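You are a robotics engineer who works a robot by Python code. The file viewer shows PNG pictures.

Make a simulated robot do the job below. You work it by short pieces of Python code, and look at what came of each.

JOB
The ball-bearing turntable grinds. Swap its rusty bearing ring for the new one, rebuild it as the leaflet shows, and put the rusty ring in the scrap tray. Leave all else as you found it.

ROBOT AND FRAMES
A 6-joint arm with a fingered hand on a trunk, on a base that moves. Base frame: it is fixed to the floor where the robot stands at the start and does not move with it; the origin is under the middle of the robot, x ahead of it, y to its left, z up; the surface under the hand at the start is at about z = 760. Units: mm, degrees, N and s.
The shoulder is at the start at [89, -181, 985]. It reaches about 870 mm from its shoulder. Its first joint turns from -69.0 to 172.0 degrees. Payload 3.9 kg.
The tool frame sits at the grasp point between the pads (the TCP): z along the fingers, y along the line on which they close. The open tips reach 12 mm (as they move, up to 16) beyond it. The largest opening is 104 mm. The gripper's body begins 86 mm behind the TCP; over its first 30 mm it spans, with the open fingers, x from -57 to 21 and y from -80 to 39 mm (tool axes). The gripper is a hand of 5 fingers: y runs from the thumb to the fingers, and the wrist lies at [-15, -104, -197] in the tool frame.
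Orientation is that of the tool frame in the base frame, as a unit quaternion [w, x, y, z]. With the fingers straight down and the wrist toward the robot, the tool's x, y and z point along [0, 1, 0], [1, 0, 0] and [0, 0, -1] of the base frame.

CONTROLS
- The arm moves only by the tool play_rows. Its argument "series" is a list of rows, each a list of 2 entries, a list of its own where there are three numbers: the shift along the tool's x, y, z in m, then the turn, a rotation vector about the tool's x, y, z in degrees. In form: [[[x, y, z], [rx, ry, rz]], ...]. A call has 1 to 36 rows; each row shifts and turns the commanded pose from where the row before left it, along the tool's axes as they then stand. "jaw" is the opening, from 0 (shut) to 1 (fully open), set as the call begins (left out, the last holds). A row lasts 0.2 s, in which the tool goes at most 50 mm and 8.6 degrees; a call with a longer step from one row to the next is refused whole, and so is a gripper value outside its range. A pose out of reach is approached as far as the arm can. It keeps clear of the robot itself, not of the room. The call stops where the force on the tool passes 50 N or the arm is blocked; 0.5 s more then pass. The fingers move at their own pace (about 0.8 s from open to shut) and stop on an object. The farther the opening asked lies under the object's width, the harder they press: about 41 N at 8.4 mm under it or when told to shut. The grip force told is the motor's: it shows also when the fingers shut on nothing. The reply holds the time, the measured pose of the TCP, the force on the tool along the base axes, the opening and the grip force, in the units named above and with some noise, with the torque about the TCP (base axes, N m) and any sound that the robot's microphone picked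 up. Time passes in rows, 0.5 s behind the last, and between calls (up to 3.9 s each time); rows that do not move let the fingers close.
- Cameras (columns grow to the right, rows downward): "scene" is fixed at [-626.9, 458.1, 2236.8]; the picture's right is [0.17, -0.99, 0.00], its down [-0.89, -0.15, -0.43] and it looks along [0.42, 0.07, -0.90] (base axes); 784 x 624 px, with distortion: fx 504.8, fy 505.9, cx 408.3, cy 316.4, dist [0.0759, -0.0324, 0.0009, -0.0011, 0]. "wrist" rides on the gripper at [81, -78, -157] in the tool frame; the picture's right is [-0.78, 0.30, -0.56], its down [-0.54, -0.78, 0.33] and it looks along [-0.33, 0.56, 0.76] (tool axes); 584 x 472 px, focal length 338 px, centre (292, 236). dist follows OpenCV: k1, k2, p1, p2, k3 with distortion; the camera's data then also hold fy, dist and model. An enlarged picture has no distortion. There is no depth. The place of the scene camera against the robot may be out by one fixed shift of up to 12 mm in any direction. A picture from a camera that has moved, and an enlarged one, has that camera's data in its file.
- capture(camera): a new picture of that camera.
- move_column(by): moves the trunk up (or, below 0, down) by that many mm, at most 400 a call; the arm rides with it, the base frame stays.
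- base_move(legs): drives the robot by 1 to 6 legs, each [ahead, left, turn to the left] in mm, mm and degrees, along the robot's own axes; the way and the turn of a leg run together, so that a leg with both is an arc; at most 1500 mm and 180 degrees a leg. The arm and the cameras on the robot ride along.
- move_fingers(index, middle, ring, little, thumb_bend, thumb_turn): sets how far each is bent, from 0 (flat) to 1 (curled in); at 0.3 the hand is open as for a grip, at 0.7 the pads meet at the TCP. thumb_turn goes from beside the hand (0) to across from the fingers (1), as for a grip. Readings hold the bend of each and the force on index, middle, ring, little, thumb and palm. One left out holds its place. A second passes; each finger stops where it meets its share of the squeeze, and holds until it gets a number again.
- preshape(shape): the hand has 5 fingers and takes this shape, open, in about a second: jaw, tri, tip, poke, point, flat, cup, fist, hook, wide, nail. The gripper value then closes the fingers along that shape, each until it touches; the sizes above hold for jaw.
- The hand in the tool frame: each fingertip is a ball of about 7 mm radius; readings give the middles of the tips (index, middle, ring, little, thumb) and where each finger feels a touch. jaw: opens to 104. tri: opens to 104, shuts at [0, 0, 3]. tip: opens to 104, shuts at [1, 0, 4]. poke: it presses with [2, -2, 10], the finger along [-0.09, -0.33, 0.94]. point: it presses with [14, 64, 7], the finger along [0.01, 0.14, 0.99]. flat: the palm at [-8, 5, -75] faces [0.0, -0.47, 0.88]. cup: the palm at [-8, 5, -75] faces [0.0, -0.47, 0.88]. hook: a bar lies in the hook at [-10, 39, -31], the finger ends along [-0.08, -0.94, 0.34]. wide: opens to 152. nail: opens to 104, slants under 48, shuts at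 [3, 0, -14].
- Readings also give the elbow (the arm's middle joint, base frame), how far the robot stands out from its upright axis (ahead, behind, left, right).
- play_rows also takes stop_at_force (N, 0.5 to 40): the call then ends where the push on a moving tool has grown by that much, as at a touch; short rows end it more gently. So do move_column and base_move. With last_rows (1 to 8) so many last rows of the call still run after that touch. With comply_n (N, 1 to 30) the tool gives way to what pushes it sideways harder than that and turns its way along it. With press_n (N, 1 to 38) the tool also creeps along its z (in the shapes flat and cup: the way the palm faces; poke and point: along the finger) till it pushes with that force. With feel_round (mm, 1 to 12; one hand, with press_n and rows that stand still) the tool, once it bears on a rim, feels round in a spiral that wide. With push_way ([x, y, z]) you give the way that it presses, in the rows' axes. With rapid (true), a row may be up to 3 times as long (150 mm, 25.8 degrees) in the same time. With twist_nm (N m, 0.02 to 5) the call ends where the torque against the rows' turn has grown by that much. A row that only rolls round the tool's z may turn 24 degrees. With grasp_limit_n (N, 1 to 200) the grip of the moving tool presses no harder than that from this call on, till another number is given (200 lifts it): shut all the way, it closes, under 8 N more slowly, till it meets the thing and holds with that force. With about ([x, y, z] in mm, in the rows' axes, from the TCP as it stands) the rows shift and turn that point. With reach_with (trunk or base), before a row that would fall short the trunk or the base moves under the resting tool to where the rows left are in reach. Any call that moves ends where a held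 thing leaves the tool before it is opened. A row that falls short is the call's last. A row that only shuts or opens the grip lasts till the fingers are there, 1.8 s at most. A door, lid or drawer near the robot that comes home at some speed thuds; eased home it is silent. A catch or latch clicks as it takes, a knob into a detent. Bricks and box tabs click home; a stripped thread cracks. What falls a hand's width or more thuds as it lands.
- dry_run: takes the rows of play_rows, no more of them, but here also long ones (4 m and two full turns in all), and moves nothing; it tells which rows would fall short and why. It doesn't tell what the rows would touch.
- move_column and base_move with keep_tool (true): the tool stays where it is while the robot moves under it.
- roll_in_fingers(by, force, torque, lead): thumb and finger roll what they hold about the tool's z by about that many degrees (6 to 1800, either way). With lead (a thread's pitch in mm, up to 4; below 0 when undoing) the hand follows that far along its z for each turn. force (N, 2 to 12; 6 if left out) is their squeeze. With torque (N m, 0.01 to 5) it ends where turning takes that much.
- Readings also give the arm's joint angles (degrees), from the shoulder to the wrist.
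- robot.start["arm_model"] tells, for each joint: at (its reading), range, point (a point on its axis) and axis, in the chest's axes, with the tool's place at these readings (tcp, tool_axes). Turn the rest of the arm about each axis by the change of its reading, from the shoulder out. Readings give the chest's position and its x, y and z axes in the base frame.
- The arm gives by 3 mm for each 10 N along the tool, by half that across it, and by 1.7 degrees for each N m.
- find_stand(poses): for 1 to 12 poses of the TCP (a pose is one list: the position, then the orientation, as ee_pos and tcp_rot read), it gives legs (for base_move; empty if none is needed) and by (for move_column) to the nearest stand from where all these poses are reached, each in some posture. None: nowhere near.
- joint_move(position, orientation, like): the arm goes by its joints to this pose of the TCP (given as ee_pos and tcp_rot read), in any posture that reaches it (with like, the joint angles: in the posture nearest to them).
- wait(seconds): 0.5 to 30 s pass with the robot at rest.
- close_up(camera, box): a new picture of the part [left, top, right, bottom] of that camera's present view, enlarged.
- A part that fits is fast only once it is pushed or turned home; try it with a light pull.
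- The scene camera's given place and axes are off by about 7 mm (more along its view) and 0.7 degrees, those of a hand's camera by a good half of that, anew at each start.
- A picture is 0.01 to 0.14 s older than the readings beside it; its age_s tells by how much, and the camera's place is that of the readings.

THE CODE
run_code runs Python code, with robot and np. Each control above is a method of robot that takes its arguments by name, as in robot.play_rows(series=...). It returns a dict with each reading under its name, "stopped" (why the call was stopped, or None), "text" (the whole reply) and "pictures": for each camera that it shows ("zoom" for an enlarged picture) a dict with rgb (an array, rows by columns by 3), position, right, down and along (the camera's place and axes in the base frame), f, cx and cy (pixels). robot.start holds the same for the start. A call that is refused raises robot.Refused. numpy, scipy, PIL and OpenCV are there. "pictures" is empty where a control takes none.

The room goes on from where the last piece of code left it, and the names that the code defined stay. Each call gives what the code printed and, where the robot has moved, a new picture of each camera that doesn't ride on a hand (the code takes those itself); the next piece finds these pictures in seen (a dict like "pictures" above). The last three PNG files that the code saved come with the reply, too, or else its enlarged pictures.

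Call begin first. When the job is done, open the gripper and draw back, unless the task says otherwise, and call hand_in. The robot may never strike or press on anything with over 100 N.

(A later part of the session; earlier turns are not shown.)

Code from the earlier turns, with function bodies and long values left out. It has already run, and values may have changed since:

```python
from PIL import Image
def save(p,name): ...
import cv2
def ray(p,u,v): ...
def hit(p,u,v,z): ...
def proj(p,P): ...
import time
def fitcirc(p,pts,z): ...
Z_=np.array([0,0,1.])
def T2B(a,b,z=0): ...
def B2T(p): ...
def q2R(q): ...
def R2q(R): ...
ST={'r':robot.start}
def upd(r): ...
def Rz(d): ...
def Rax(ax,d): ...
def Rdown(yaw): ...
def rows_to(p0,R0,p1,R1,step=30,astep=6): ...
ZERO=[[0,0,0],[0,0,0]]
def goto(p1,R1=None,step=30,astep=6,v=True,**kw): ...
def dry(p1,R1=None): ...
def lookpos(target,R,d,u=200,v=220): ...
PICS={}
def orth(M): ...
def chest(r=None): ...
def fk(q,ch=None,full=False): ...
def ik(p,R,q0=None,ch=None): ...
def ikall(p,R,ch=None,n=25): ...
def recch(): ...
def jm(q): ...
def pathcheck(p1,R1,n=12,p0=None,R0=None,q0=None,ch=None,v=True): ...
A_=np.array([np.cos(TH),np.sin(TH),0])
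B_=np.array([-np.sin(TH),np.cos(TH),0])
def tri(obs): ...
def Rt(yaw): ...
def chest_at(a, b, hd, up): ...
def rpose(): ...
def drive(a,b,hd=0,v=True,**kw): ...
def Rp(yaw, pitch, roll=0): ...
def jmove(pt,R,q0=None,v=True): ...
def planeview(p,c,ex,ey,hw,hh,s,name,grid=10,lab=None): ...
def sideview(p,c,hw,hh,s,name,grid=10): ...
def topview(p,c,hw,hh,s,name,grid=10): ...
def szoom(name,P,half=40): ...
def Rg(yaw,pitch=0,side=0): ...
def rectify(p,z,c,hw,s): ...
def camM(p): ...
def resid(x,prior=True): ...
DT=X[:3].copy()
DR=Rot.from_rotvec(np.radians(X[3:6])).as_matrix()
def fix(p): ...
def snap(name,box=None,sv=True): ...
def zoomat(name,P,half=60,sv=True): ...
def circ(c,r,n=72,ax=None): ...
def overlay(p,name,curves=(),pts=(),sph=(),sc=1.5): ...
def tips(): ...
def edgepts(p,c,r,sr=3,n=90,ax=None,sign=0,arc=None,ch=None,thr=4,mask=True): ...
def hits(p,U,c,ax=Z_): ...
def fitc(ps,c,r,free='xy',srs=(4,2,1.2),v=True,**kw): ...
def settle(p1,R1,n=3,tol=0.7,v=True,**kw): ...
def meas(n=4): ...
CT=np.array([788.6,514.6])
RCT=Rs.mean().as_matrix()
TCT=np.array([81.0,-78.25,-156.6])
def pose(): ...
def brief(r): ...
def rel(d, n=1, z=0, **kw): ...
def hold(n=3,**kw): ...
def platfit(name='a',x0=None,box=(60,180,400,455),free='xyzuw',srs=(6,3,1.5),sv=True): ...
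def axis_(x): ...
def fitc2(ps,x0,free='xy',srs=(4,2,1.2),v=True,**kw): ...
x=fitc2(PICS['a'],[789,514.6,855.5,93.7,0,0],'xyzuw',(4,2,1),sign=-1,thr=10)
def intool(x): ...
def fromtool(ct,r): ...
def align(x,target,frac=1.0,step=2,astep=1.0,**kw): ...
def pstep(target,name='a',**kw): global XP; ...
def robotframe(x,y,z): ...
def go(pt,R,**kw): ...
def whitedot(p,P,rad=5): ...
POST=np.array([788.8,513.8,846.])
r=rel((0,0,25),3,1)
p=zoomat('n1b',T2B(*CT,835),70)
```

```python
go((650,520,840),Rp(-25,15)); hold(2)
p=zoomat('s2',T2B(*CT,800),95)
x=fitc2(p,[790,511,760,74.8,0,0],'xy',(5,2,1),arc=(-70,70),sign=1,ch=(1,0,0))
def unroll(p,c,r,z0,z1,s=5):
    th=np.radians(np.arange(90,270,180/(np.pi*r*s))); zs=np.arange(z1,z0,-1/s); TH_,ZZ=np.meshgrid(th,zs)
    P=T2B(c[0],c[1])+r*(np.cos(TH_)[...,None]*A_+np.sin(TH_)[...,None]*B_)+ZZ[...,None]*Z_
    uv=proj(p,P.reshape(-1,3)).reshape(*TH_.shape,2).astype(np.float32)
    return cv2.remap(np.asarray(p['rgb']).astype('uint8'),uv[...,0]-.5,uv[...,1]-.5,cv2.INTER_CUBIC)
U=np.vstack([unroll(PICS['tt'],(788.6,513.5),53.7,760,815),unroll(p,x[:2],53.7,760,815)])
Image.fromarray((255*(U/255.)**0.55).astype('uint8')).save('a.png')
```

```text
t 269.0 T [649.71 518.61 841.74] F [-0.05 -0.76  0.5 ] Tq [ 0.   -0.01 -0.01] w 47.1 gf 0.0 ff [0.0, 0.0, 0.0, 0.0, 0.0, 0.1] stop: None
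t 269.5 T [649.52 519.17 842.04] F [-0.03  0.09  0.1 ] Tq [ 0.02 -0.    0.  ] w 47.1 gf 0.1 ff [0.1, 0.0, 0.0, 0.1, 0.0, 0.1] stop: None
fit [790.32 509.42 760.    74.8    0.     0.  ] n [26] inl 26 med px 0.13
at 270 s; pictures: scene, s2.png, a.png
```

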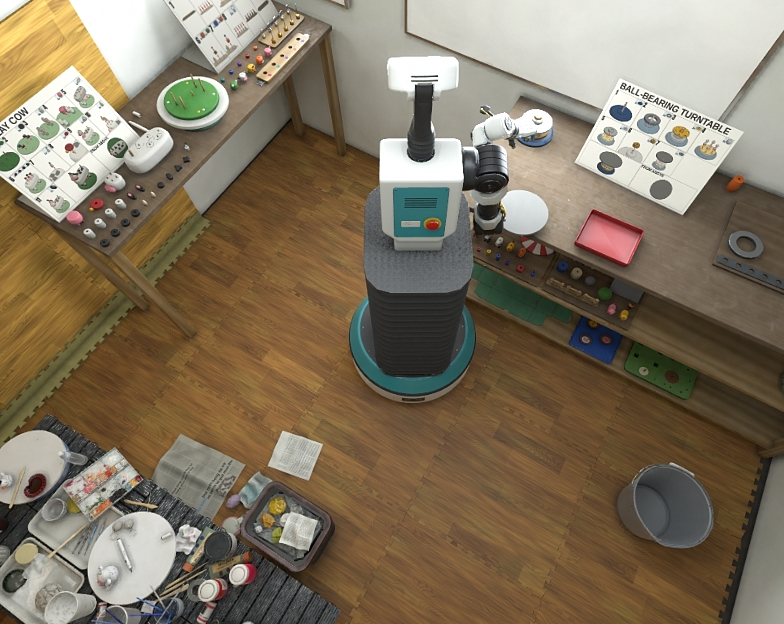

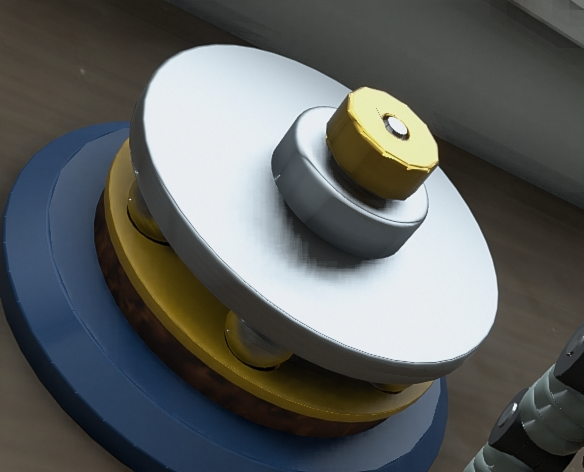

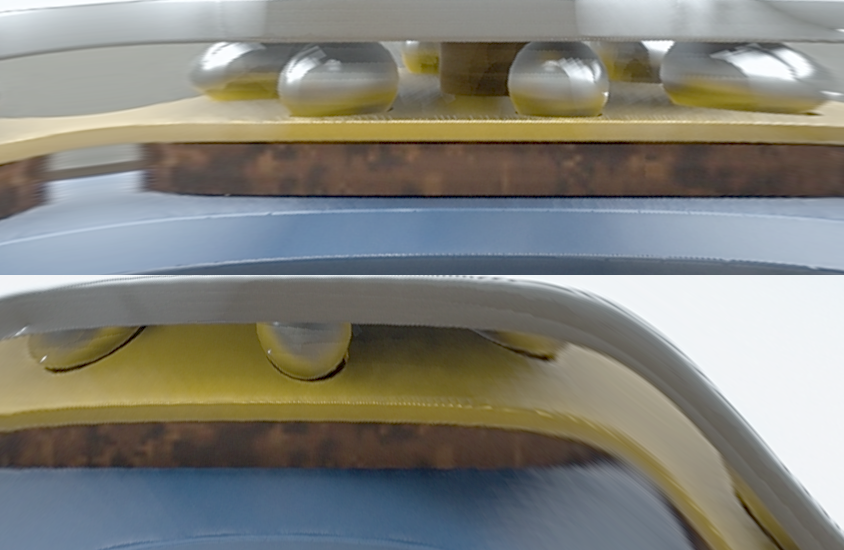

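```python
def pose():
    r=ST['r']
    if ST.get('pr') is not r:
        p_=robot.capture(camera='wrist')['pictures']['wrist']; R=camM(p_)@RCT.T
        ST['pose']=(0.6*(np.array(p_['position'])-R@TCT)+0.4*np.array(r['ee_pos']),R); ST['pr']=r
    return ST['pose'][0].copy(),ST['pose'][1].copy()
def fix(p):
    if p.get('fixed'): return p
    M=camM(p); p['raw']=(np.array(p['position']),M); pp,R=pose()
    p['position']=pp+R@TCT+M@DT; M=M@DR
    p['right'],p['down'],p['along']=M[:,0],M[:,1],M[:,2]; p['fixed']=True; return p
POST=np.array([790.4,509.9,846.])
go((700,520,900),Rt(-10),v=False); go((POST[0],POST[1],895),Rt(0),v=False); go((POST[0],POST[1],862),Rt(0)); hold(2)
p=zoomat('n4',T2B(*POST),55); x=whitedot(p,T2B(*POST)); print(x, x-B2T(pose()[0]))
overlay(p,'a',[circ(T2B(*x),3)],pts=[pose()[0]-Z_*(pose()[0][2]-POST[2])])
```

```text
t 272.7 T [791.54 509.19 862.13] F [-0.02 -0.54 -0.1 ] Tq [ 0.01 -0.01 -0.04] w 47.0 gf 0.0 ff [0.0, 0.1, 0.0, 0.0, 0.0, 0.0] stop: None
t 273.2 T [791.79 509.32 861.99] F [ 0.39  0.99 -0.4 ] Tq [-0.02 -0.01  0.  ] w 47.0 gf 0.1 ff [0.0, 0.0, 0.0, 0.0, 0.0, 0.0] stop: None
[791.14 510.63 846.  ] [ -0.65   1.31 -15.99]
at 273 s; pictures: scene, n4.png, a.png
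```

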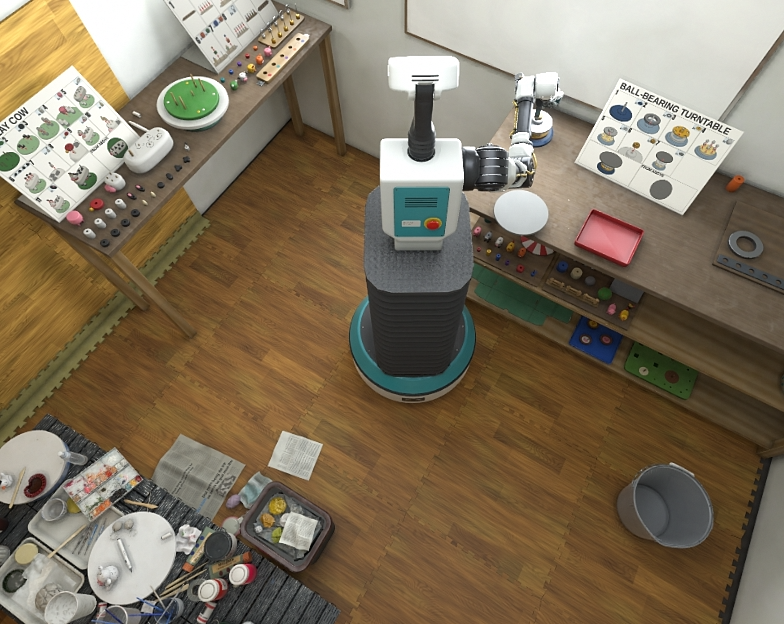

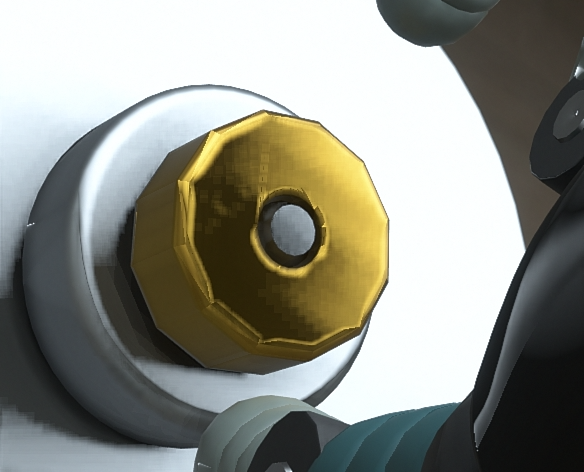

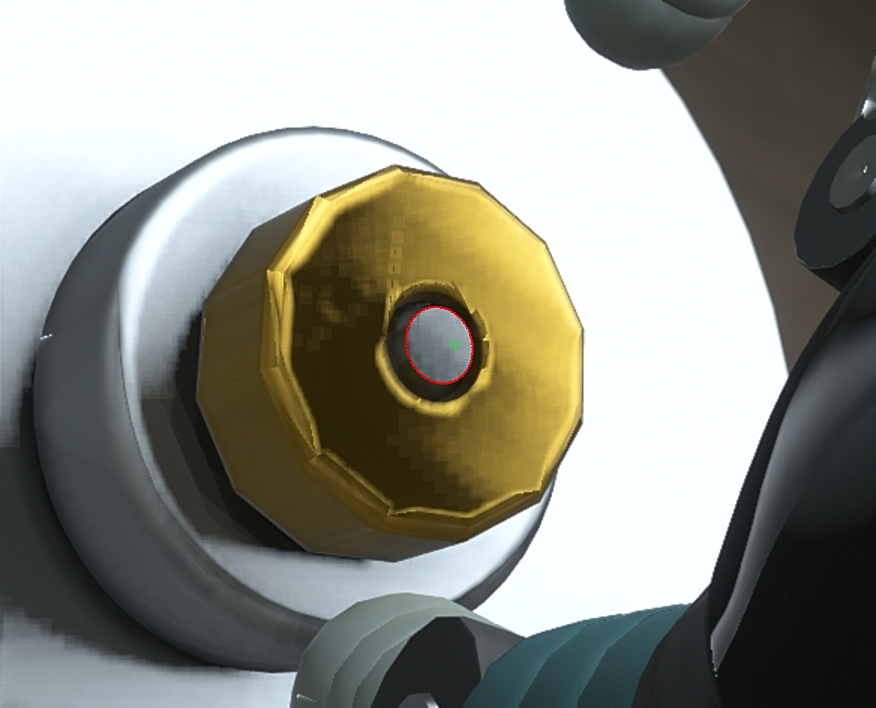

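```python
POST[:2]=x[:2]
r=rel((-0.65,1.0,-19),6,2,stop_at_force=5)
r=hold(5,jaw=0.0,grasp_limit_n=5); print(r['fingertips'],r.get('touch'),r.get('mean force'))
zoomat('a',T2B(*POST),55)
r=upd(robot.roll_in_fingers(by=-120,force=5,lead=-1.25)); print(r['text']); brief(r)
zoomat('b',T2B(*POST),55);
```

```text
t 275.0 T [790.79 510.28 842.74] F [-0.17  0.47 -0.6 ] Tq [-0.01 -0.    0.05] w 47.0 gf 0.1 ff [0.0, 0.0, 0.0, 0.0, 0.1, 0.0] stop: None
t 277.2 T [790.8  510.31 842.72] F [-2.44 -1.19  1.2 ] Tq [ 0.02  0.02 -0.02] w 26.0 gf 4.7 ff [4.2, 0.0, 0.0, 0.0, 6.6, 0.1] stop: None
[[-0.3, 20.7, 3.6], [-8.3, -2.4, -57.1], [-25.2, -5.9, -63.3], [-36.2, -8.0, -69.7], [0.7, -19.4, 2.5]] [[1.1, 15.7, 3.5], None, None, None, [-1.1, -15.2, 3.9]] [-0.67, 0.19, 0.06]
time: 304.4
ee_pos: [916.1, 217.1, 843.1]
tcp_rot: [0.002, 0.819, 0.573, -0.002]
ft_force: [-0.6, -0.3, 0.1]
mean force: [-0.16, 0.07, -0.03]
ft_torque: [0.04, 0.01, -0.02]
grip_width: 36.2
gripper_force: 0.2
shape: tip
bend: [0.56, 0.93, 0.95, 0.96, 0.57, 1.0]
finger forces: [0.1, 0.1, 0.0, 0.1, 0.1, 0.1]
fingertips: [[-0.2, 24.4, 4.2], [-9.9, -4.5, -47.3], [-24.9, -6.5, -55.4], [-36.7, -8.3, -62.0], [0.8, -25.7, 3.4]]
joint angles: [35.8, 24.4, 0.0, 72.7, 6.6, -72.3, 23.1]
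elbow: [514.1, 296.5, 970.4]
trunk travel left (down, up): [-313.0, 145.0]
robot x, y, heading: [246.3, 572.0, 10.2]
stands out: [642.0, 322.0, 284.0, 535.0]
chest position: [234.6, 564.3, 1208.2]
chest axes: [[0.9816, 0.1819, -0.058], [-0.182, 0.9833, 0.0032], [0.0576, 0.0074, 0.9983]]
fingers rolled: -120.0
strokes: 3
t 304.4 T [790.78 511.08 843.18] F [-0.46 -0.48  0.1 ] Tq [ 0.03  0.02 -0.02] w 36.2 gf 0.2 ff [0.1, 0.1, 0.0, 0.1, 0.1, 0.1] stop: None
at 304 s; pictures: scene, a.png, b.png
```

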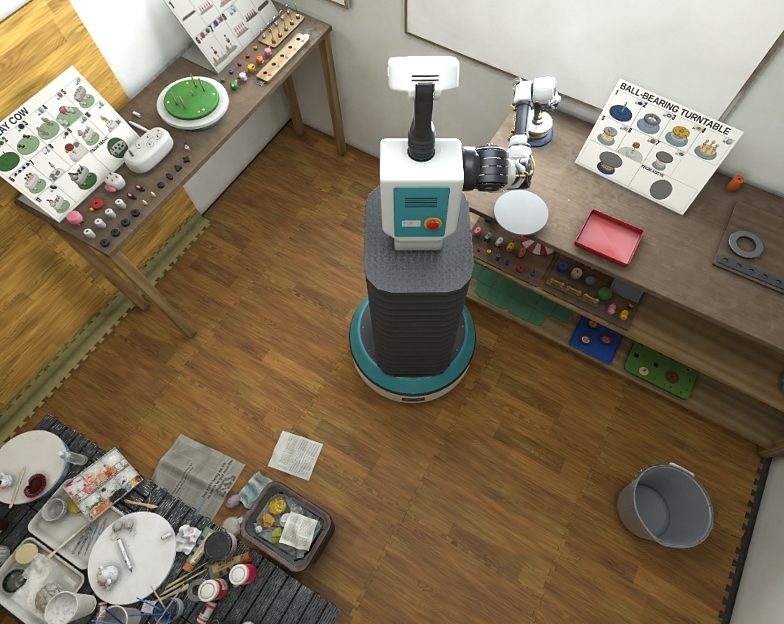

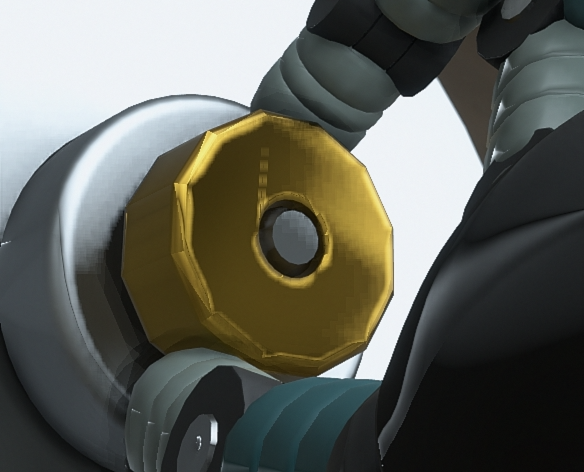

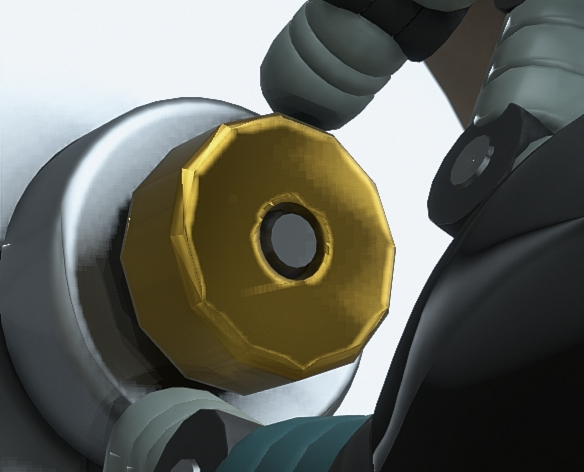

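```python
t0=time.time()
r=upd(robot.roll_in_fingers(by=-720,force=5,lead=-1.25)); print(r['text'].split('chest axes')[1]); brief(r); print(time.time()-t0)
zoomat('c',T2B(*POST),55);
```

```text
: [[0.9816, 0.1819, -0.0581], [-0.182, 0.9833, 0.0036], [0.0577, 0.007, 0.9983]]
fingers rolled: -410.0
strokes: 7
t 374.4 T [790.58 511.47 845.77] F [ 0.19 -0.25  0.3 ] Tq [0. 0. 0.] w 36.8 gf 0.2 ff [0.0, 0.1, 0.0, 0.0, 0.0, 0.1] stop: None
98.49483633041382
at 374 s; pictures: scene, c.png
```

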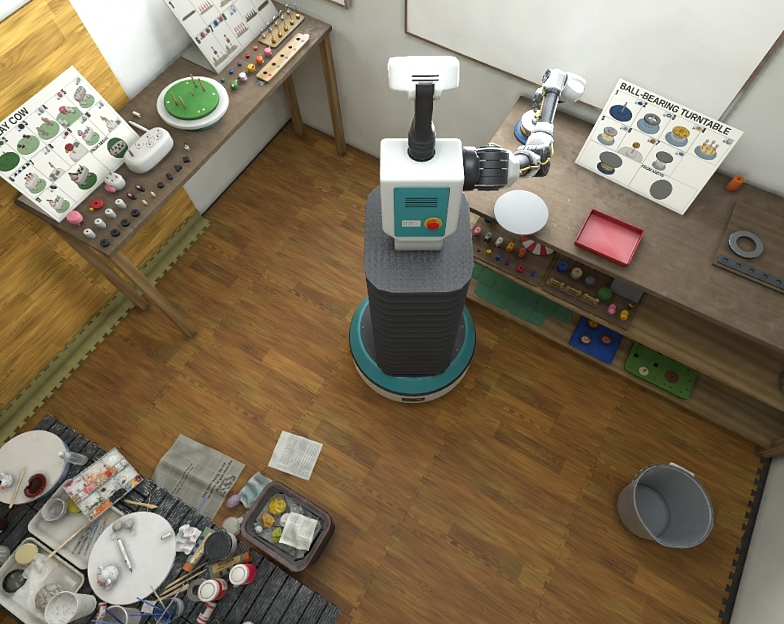

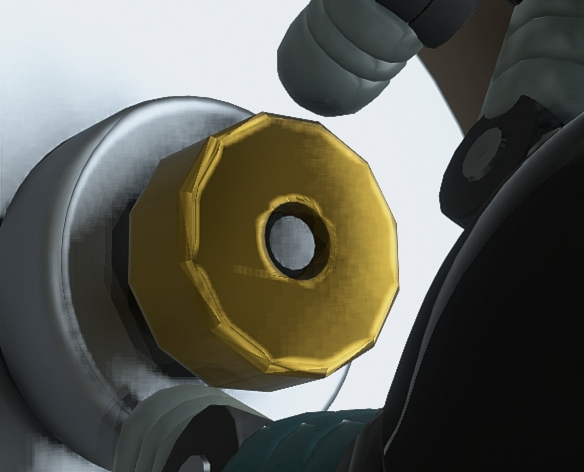

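```python
def yaw(): y=B2T(pose()[1][:,1]); return np.degrees(np.arctan2(y[1],y[0]))
def rollz(d,n=None,z=0,**kw):  # d>0: anticlockwise seen from above
    n=n or int(np.ceil(abs(d)/10)); return upd(robot.play_rows(series=[[[0,0,0],[0,0,-d/n]]]*n+[ZERO]*z,**kw))
TURN=62+105+410
for k in range(2):
    print('yaw',yaw()); r=rollz(-yaw(),z=1); brief(r)
    r=upd(robot.roll_in_fingers(by=-720,force=5,lead=-1.25)); print(r['text'].split('chest axes')[1][70:]); brief(r); TURN-=r['fingers rolled']
    zoomat('ab'[k],T2B(*POST),55)
    if r['stopped']: break
print(TURN)
```

```text
yaw 49.69568679557278
t 376.1 T [791.08 511.26 845.16] F [-0.52 -0.93 -0.1 ] Tq [-0.04 -0.    0.01] w 36.8 gf 0.1 ff [0.0, 0.0, 0.0, 0.0, 0.1, 0.1] stop: None
, 0.9983]]
fingers rolled: -410.0
strokes: 7
t 445.5 T [791.69 511.61 847.57] F [-0.39  0.5   0.5 ] Tq [ 0.02 -0.   -0.02] w 36.5 gf 0.0 ff [0.0, 0.0, 0.1, 0.0, 0.0, 0.0] stop: None
yaw 49.7238724204917
t 447.1 T [790.32 512.86 847.71] F [-0.04 -1.08  0.5 ] Tq [-0.02 -0.02  0.02] w 36.5 gf 0.0 ff [0.0, 0.0, 0.1, 0.1, 0.1, 0.1] stop: None
1, 0.9983]]
fingers rolled: -410.0
strokes: 7
t 516.0 T [790.85 511.2  848.99] F [ 0.42 -0.28 -0.8 ] Tq [-0.01 -0.03  0.  ] w 35.8 gf 0.1 ff [0.0, 0.0, 0.0, 0.0, 0.1, 0.0] stop: None
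1397.0
at 516 s; pictures: scene, a.png, b.png
```

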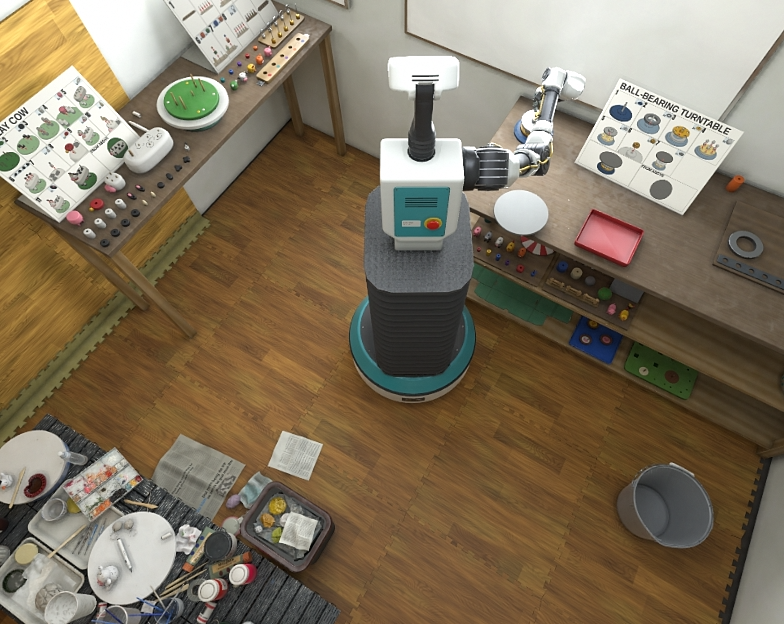

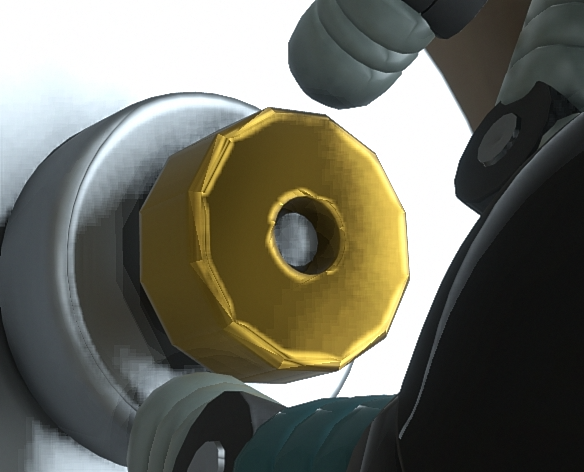

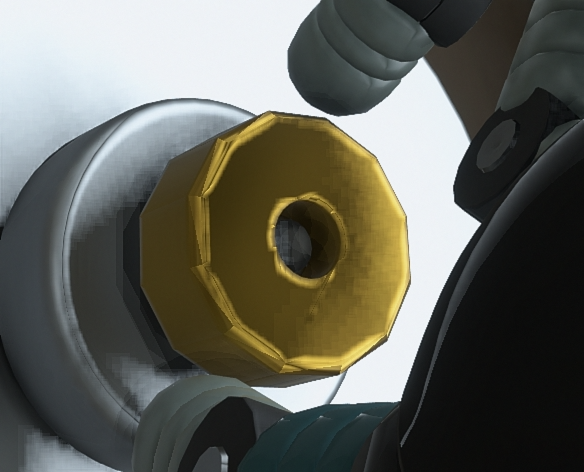

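```python
for k in range(3):
    r=rollz(-yaw(),z=1); z=pose()[0][2]; dz=843+1.25*TURN/360-z; print('dz',dz)
    if abs(dz)>1: rel((0,0,dz),1,1)
    r=upd(robot.roll_in_fingers(by=-720,force=5,lead=-1.25)); print(r['text'].split('chest axes')[1][70:]); brief(r); TURN-=r['fingers rolled']
    zoomat('abc'[k],T2B(*POST),55)
    if r['stopped']: break
print(TURN)
```

```text
dz -0.03107361520926588
, 0.9983]]
fingers rolled: -170.0
strokes: 3
stopped: it has come off its thread and is still held
t 542.8 T [790.71 512.45 854.13] F [-0.28 -0.1  -0.1 ] Tq [ 0.03 -0.01 -0.04] w 24.2 gf 4.8 ff [4.8, 0.1, 0.0, 0.1, 4.8, 0.0] stop: it has come off its thread and is still held
1567.0
at 543 s; pictures: scene, a.png
```

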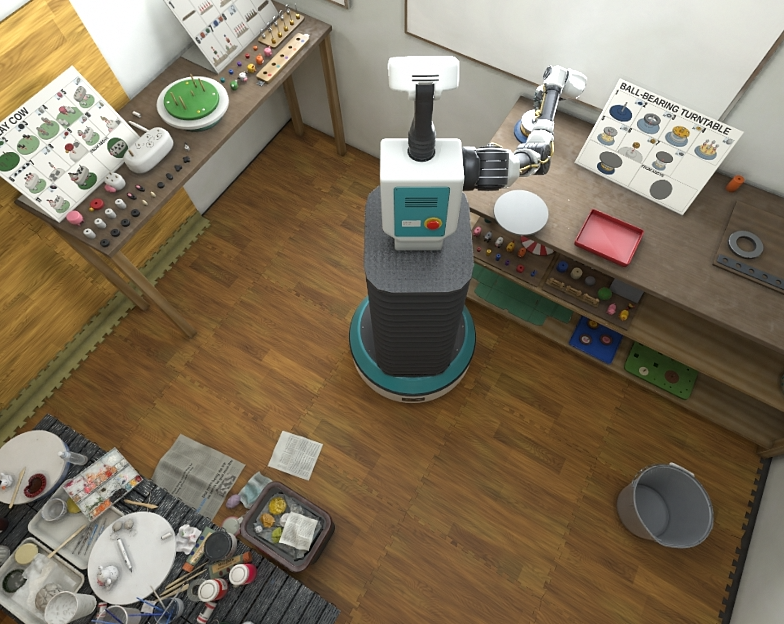

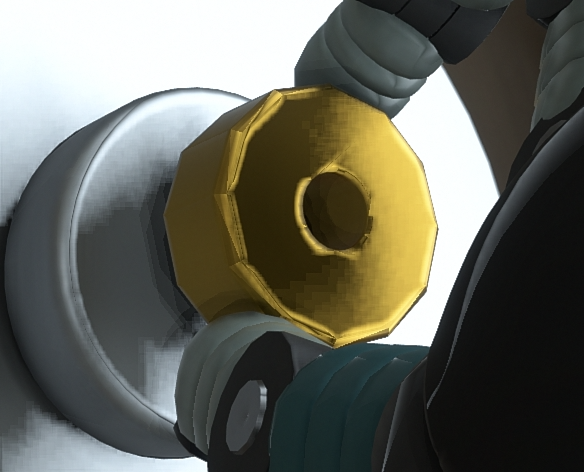

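```python
r=rel((0,0,16),8,1,stop_at_force=3,jaw=0.0,grasp_limit_n=7)
r=rel((0,0,20),2,1)
zoomat('a',T2B(*POST),70)
for pt,yw in (((680,610,772),20),((680,610,772),0),((650,400,790),0),((650,400,790),20),((570,570,790),0),((570,570,790),20),((620,420,790),0)):
    q,e=ik(T2B(*pt),Rt(yw),[30,20,0,90,5,-80,20]); print(pt,yw,q.round(),round(e,1),B2T(fk(q,None,True)[2][2]))
```

```text
t 544.9 T [790.2  511.03 869.95] F [-0.46 -0.48 -0.5 ] Tq [ 0.01  0.   -0.03] w 25.1 gf 7.1 ff [6.6, 0.1, 0.0, 0.1, 6.7, 0.0] stop: None
t 545.6 T [789.48 511.3  889.69] F [-0.18 -0.38 -0.2 ] Tq [-0.01 -0.03  0.  ] w 25.2 gf 6.9 ff [6.7, 0.0, 0.0, 0.0, 6.8, 0.1] stop: None
(680, 610, 772) 20 [ 20.  13.   0.  90.   7. -70.  10.] 0.0 [295.49 470.86 906.12]
(680, 610, 772) 0 [ 21.   7.   0.  86. -11. -72.  30.] 0.0 [287.31 503.28 903.69]
(650, 400, 790) 0 [-10.  51.   0. 105.  22. -60.  50.] 0.0 [267.22 242.51 998.03]
(650, 400, 790) 20 [-15.  61.   0. 103.  39. -45.  31.] 0.0 [ 279.05  214.23 1043.12]
(570, 570, 790) 0 [  2.   7.   0. 114. -12. -81.  31.] 0.0 [194.83 452.9  877.63]
(570, 570, 790) 20 [ -1.  16.   0. 117.   7. -77.  17.] 0.0 [208.24 398.34 887.91]
(620, 420, 790) 0 [-14.  50.   0. 111.  18. -63.  54.] 0.0 [250.32 239.96 992.45]
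at 546 s; pictures: scene, a.png
```

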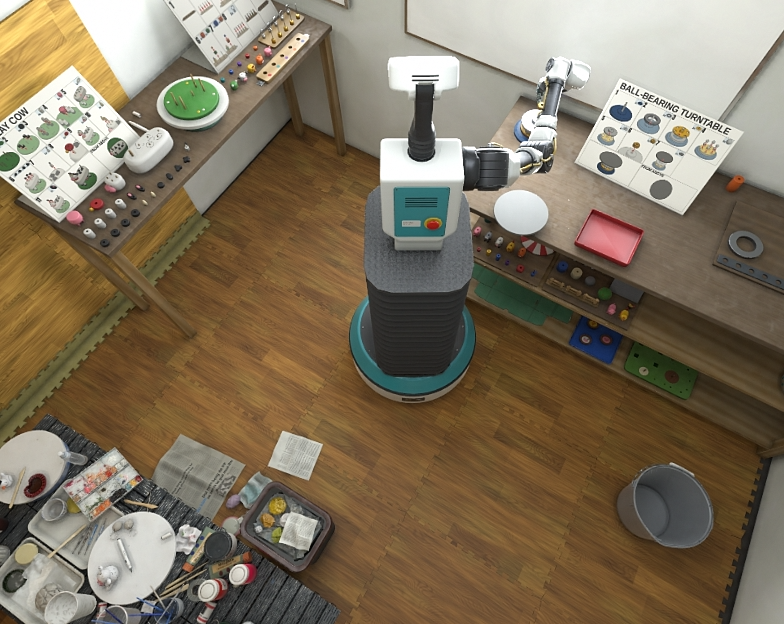

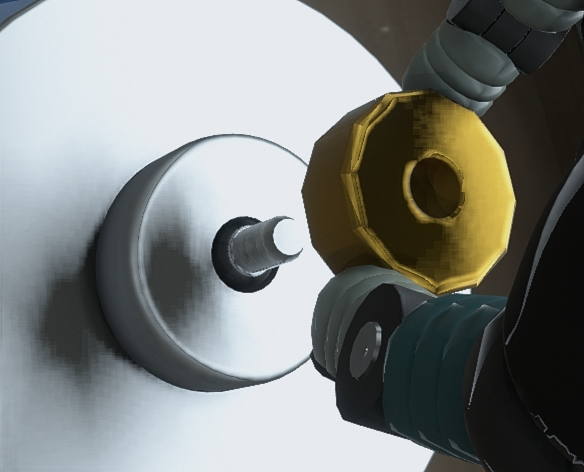

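```python
NUT=np.array([685,605.])
go((*NUT,890),Rt(15),step=20,astep=4,v=False); go((*NUT,780),Rt(15),step=15)
r=rel((0,0,-14),14,0,stop_at_force=1.5)
r=hold(5,jaw=0.42); r=rel((0,0,30),3,2)
p=zoomat('a',T2B(*NUT,772),60)
go((*NUT,890),Rt(15),v=False)
r=upd(robot.preshape(shape='tri')); print(r['fingertips'])
r=hold(4,jaw=0.6,grasp_limit_n=15); print(r['fingertips'])
go((POST[0],POST[1],880),Rt(0)); hold(2)
p=zoomat('b',T2B(*POST),70); x=whitedot(p,T2B(*POST)); print(x, x-B2T(pose()[0]))
```

```text
t 549.9 T [684.36 607.07 779.63] F [-0.27  0.75 -0.8 ] Tq [-0.01  0.01 -0.01] w 24.0 gf 6.6 ff [6.9, 0.0, 0.0, 0.1, 6.8, 0.0] stop: None
t 552.4 T [684.85 606.99 773.05] F [-0.99  0.39  0.2 ] Tq [-0.01  0.05  0.01] w 22.8 gf 6.8 ff [6.9, 0.1, 0.0, 0.0, 7.5, 0.1] stop: stopped in row 10: the force on the tool changed by as much as was asked; the commanded pose now lies on the row's line, as far along as the tool got
t 554.3 T [684.9  606.86 773.14] F [-0.93  0.83  0.1 ] Tq [ 0.02  0.04 -0.01] w 43.1 gf 0.0 ff [0.0, 0.0, 0.1, 0.0, 0.0, 0.1] stop: None
t 555.6 T [684.84 606.93 802.18] F [-1.43  0.13 -0.4 ] Tq [ 0.03  0.01 -0.02] w 43.0 gf 0.2 ff [0.0, 0.1, 0.1, 0.1, 0.0, 0.0] stop: None
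[[8.9, 58.1, 2.5], [-9.5, 54.5, 4.4], [-24.8, -7.3, -55.1], [-37.0, -7.7, -62.0], [-0.2, -58.5, 1.5]]
t 559.6 T [684.73 604.59 890.95] F [-0.52  0.87  0.8 ] Tq [ 0.03 -0.03  0.03] w 61.5 gf 0.0 ff [0.0, 0.0, 0.1, 0.1, 0.0, 0.0] stop: None
[[8.9, 38.2, 4.0], [-9.0, 39.2, 3.6], [-24.8, -7.3, -55.1], [-36.2, -7.4, -61.5], [0.5, -38.6, 3.4]]
t 561.2 T [790.07 509.95 879.54] F [ 0.43  0.58 -0.6 ] Tq [ 0.   -0.03  0.  ] w 61.5 gf 0.0 ff [0.0, 0.1, 0.0, 0.1, 0.0, 0.0] stop: None
t 561.6 T [790.13 510.03 879.52] F [-0.46 -0.48 -0.1 ] Tq [0.01 0.   0.  ] w 61.5 gf 0.0 ff [0.0, 0.0, 0.1, 0.1, 0.0, 0.1] stop: None
[790.82 510.05 846.  ] [  0.7    0.02 -33.52]
at 562 s; pictures: scene, a.png, b.png
```

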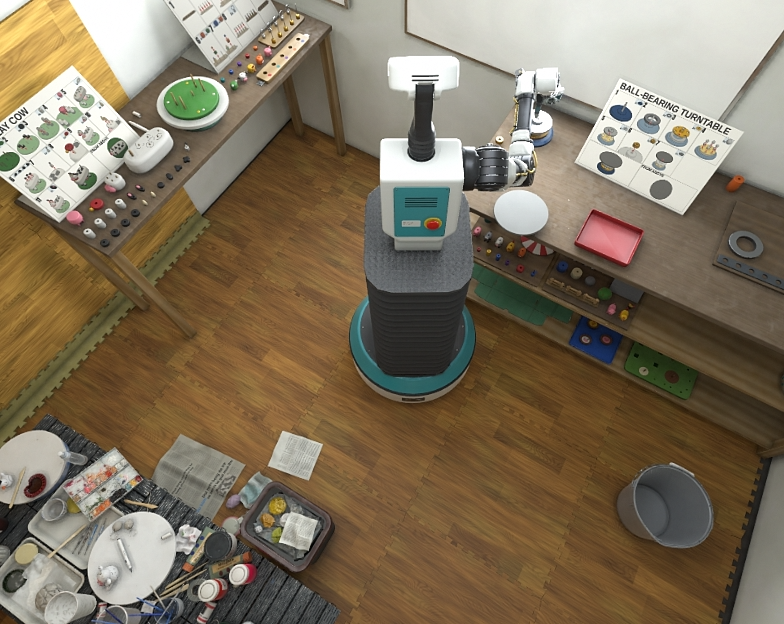

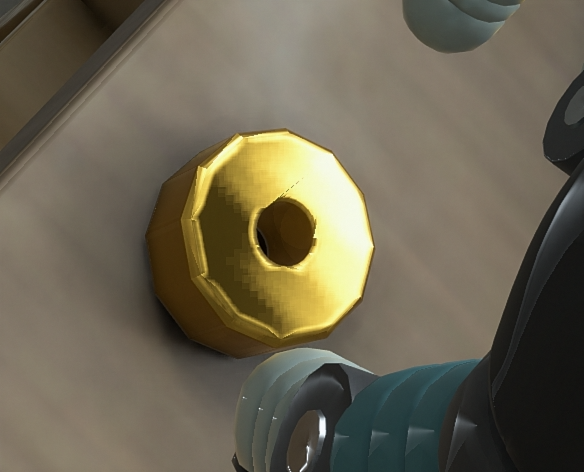

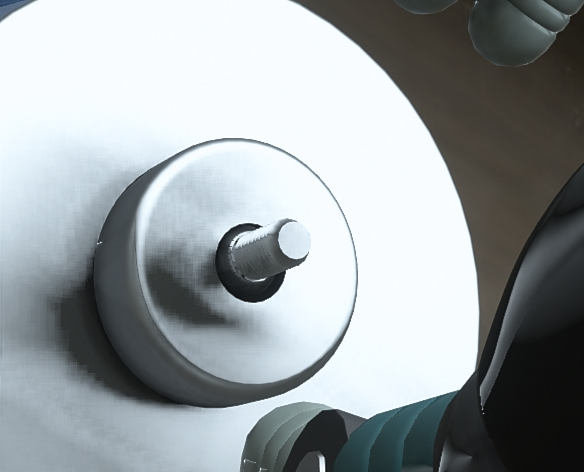

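```python
POST[:2]=(790.8,510.3)
z=pose()[0][2]
r=rel((0.7,0.0,836-z),8,1); z=pose()[0][2]
r=rel((0,0,829.5-z),6,1,stop_at_force=3)
r=hold(6,jaw=0.0,grasp_limit_n=14); print(r['fingertips'],r.get('touch'),r.get('mean force'))
zoomat('race0',T2B(POST[0],POST[1],831),70)
r=rel((0,0,4),4,4,stop_at_force=8); print(r.get('mean force'))
zoomat('a',T2B(POST[0],POST[1],831),70);
```

```text
t 563.6 T [790.01 510.28 835.93] F [0.78 0.49 0.3 ] Tq [ 0.03 -0.02  0.  ] w 61.5 gf 0.1 ff [0.0, 0.0, 0.0, 0.1, 0.0, 0.1] stop: None
t 565.1 T [791.3  510.2  830.23] F [-0.05 -0.44  0.  ] Tq [-0.01  0.02  0.01] w 61.5 gf 0.0 ff [0.0, 0.1, 0.0, 0.0, 0.0, 0.1] stop: None
t 567.8 T [791.35 510.26 830.38] F [ 0.07 -0.19  0.7 ] Tq [0.02 0.02 0.02] w 34.8 gf 14.4 ff [7.4, 6.6, 0.1, 0.0, 14.3, 0.0] stop: None
[[10.0, 23.9, 4.0], [-8.1, 23.6, 3.1], [-24.3, -5.4, -65.4], [-36.5, -5.4, -69.6], [-0.5, -26.8, 3.3]] [[8.3, 18.2, 4.0], [-7.1, 20.2, 4.8], None, None, [-0.1, -21.7, 2.9]] [-0.12, -0.25, 0.15]
t 569.7 T [791.45 509.73 832.56] F [-0.66 -0.23 -2.9 ] Tq [ 0.    0.   -0.01] w 34.5 gf 13.8 ff [7.5, 6.3, 0.1, 0.0, 13.7, 0.1] stop: None
[-0.01, 0.22, -3.38]
at 570 s; pictures: scene, race0.png, a.png
```

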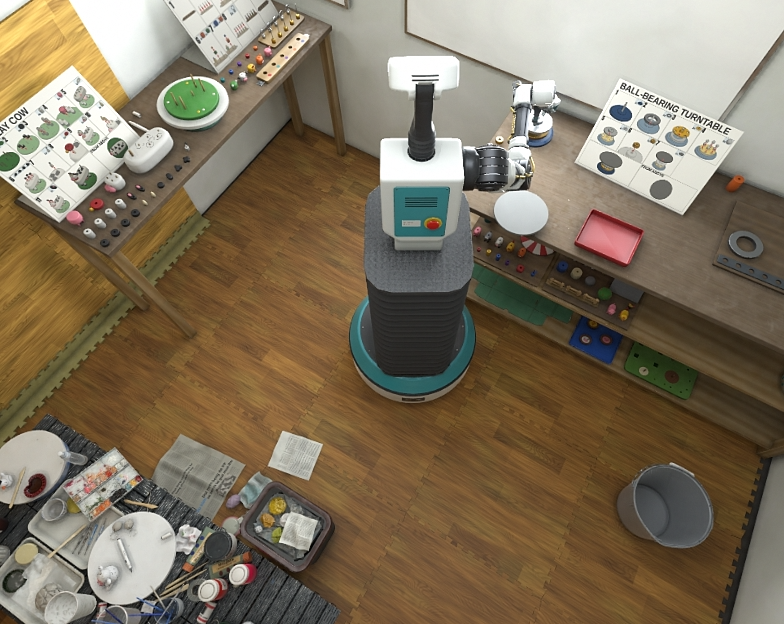

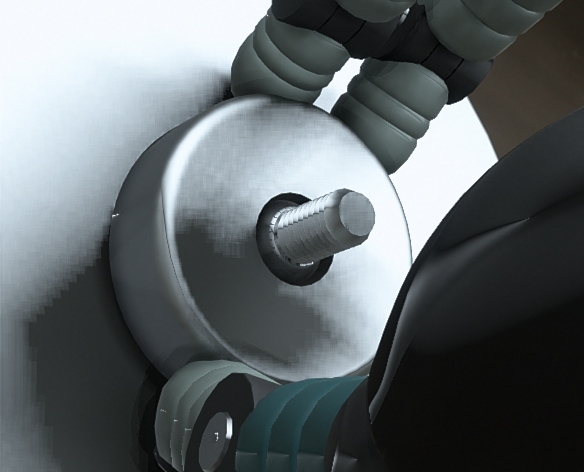

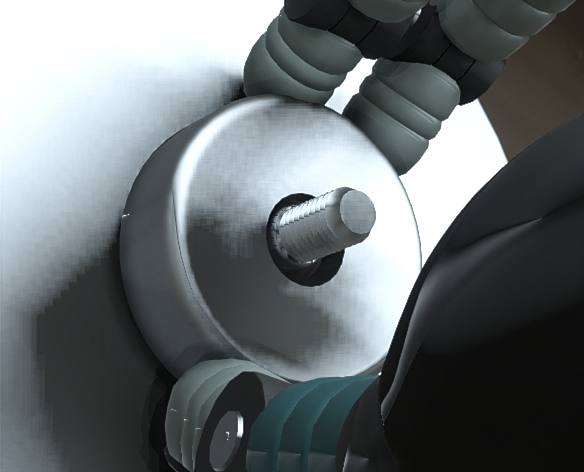

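```python
r=rel((0,0,46),16,1,stop_at_force=4,jaw=0.0,grasp_limit_n=18)
if not r['stopped']:
    r=rel((0,0,15),2,1)
    RACE=np.array([650,405.])
    go((*RACE,893),Rt(0),step=15,astep=4); p=snap('a')
    go((*RACE,792),Rt(0),step=12)
    r=rel((0,0,-14),14,0,stop_at_force=2.5)
```

```text
t 573.3 T [791.48 509.64 880.12] F [ 0.28  0.1  -3.3 ] Tq [-0.   -0.02 -0.03] w 33.0 gf 18.1 ff [9.4, 9.2, 0.0, 0.0, 17.9, 0.1] stop: None
t 574.3 T [792.85 510.9  895.2 ] F [-0.4   0.81 -3.2 ] Tq [-0.    0.01 -0.02] w 33.0 gf 17.9 ff [9.4, 9.2, 0.0, 0.1, 17.9, 0.1] stop: None
Traceback (most recent call last):
  File "code70", line 6, in <module>
    go((*RACE,893),Rt(0),step=15,astep=4); p=snap('a')
    ~~^^^^^^^^^^^^^^^^^^^^^^^^^^^^^^^^^^^
  File "code46", line 4, in go
    if w>1 or m<2: raise RuntimeError('path %s %s %s'%(w,m,q))
                   ^^^^^^^^^^^^^^^^^^^^^^^^^^^^^^^^^^^^^^^^^^^
RuntimeError: path 10.190742373679713 28.123226197230537 [-17.43  78.69   0.   115.88  35.4  -60.81  69.85]
at 574 s; pictures: scene
```

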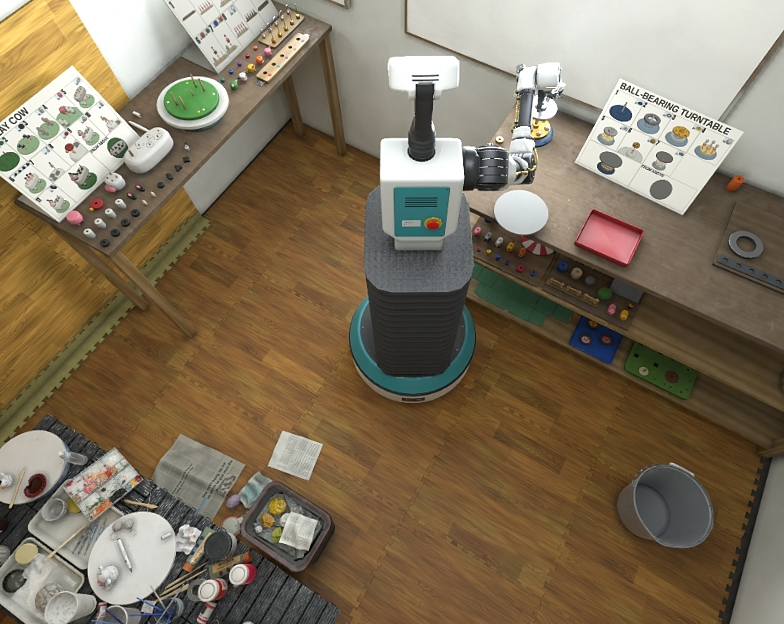

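```python
RACE=np.array([650,415.])
go((*RACE,885),Rt(-30),step=15,astep=4); p=snap('a')
go((*RACE,792),Rt(-30),step=12)
r=rel((0,0,-14),14,0,stop_at_force=2.5); print(ST['r']['joint angles'])
```

```text
t 577.9 T [649.84 413.27 885.14] F [-0.25 -0.19 -2.7 ] Tq [-0.02 -0.01  0.02] w 32.2 gf 17.9 ff [8.5, 9.6, 0.0, 0.1, 16.9, 0.2] stop: None
t 579.9 T [649.57 416.77 790.94] F [ 0.3   0.64 -2.7 ] Tq [-0.03  0.01 -0.02] w 32.8 gf 17.7 ff [9.2, 9.9, 0.0, 0.1, 17.8, 0.0] stop: None
t 583.0 T [649.43 415.7  783.57] F [-0.78 -0.49 -3.  ] Tq [-0.01  0.01 -0.01] w 32.5 gf 17.9 ff [8.9, 10.0, 0.0, 0.0, 17.7, 0.0] stop: stopped in row 13: the force on the tool changed by as much as was asked; the commanded pose now lies on the row's line, as far along as the tool got
[3.2, 32.0, 0.0, 100.7, -1.3, -83.1, 65.5]
at 583 s; pictures: scene, a.png
```

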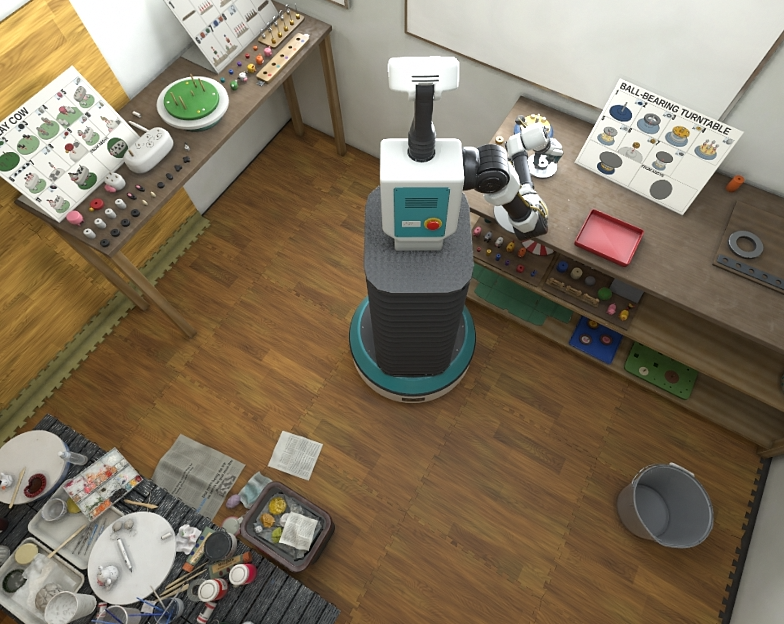

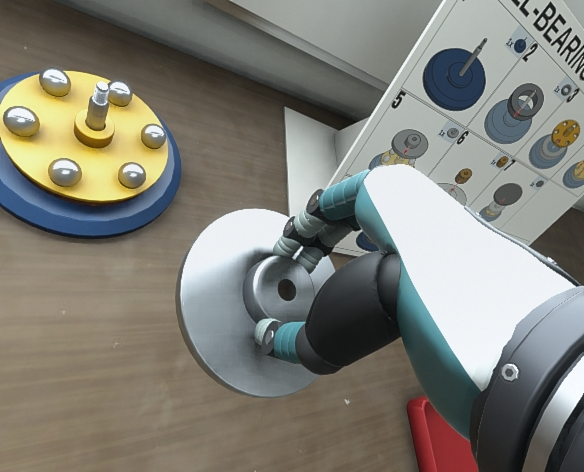

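```python
r=rel((0,0,-1.2),2,2); r=hold(5,jaw=0.6); r=rel((0,0,40),4,1)
p=zoomat('a',T2B(*RACE,780),110)
go((*RACE,885),Rt(-30),v=False); r=upd(robot.preshape(shape='tip')); r=hold(4,jaw=0.3,grasp_limit_n=6); print(r['fingertips'])
go((740,470,900),Rt(-10)); hold(2)
p=zoomat('balls',T2B(POST[0],POST[1],798),110)
topview(p,T2B(POST[0],POST[1],797.5),70,70,6,'b');
```

```text
t 583.8 T [650.1  416.05 783.22] F [-0.35  1.57 -1.  ] Tq [-0.03 -0.    0.  ] w 33.0 gf 17.8 ff [8.5, 9.7, 0.0, 0.0, 17.8, 0.0] stop: None
t 585.8 T [650.06 415.17 782.57] F [ 0.53  0.3  -0.5 ] Tq [-0.   -0.02 -0.03] w 63.5 gf 0.2 ff [0.0, 0.2, 0.0, 0.0, 0.1, 0.0] stop: None
t 587.0 T [649.41 415.28 821.53] F [ 0.62 -0.84  0.1 ] Tq [ 0.    0.   -0.01] w 63.6 gf 0.2 ff [0.0, 0.0, 0.0, 0.1, 0.0, 0.0] stop: None
t 591.2 T [650.89 415.69 885.58] F [-0.66 -0.23  0.3 ] Tq [ 0.01  0.   -0.05] w 31.0 gf 0.0 ff [0.0, 0.0, 0.0, 0.0, 0.0, 0.0] stop: None
[[0.1, 22.4, 3.8], [-9.7, -4.1, -46.5], [-24.4, -6.7, -56.0], [-37.1, -7.9, -61.8], [-0.3, -24.2, 3.2]]
t 592.5 T [738.96 470.34 899.8 ] F [ 0.2  -0.57  0.1 ] Tq [-0.01 -0.03  0.03] w 30.5 gf 0.1 ff [0.1, 0.0, 0.0, 0.1, 0.1, 0.0] stop: None
t 593.3 T [738.88 470.5  899.67] F [ 0.11 -0.6   0.  ] Tq [-0.03 -0.01  0.  ] w 30.5 gf 0.1 ff [0.0, 0.0, 0.0, 0.0, 0.0, 0.0] stop: None
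at 593 s; pictures: scene, a.png, balls.png, b.png
```

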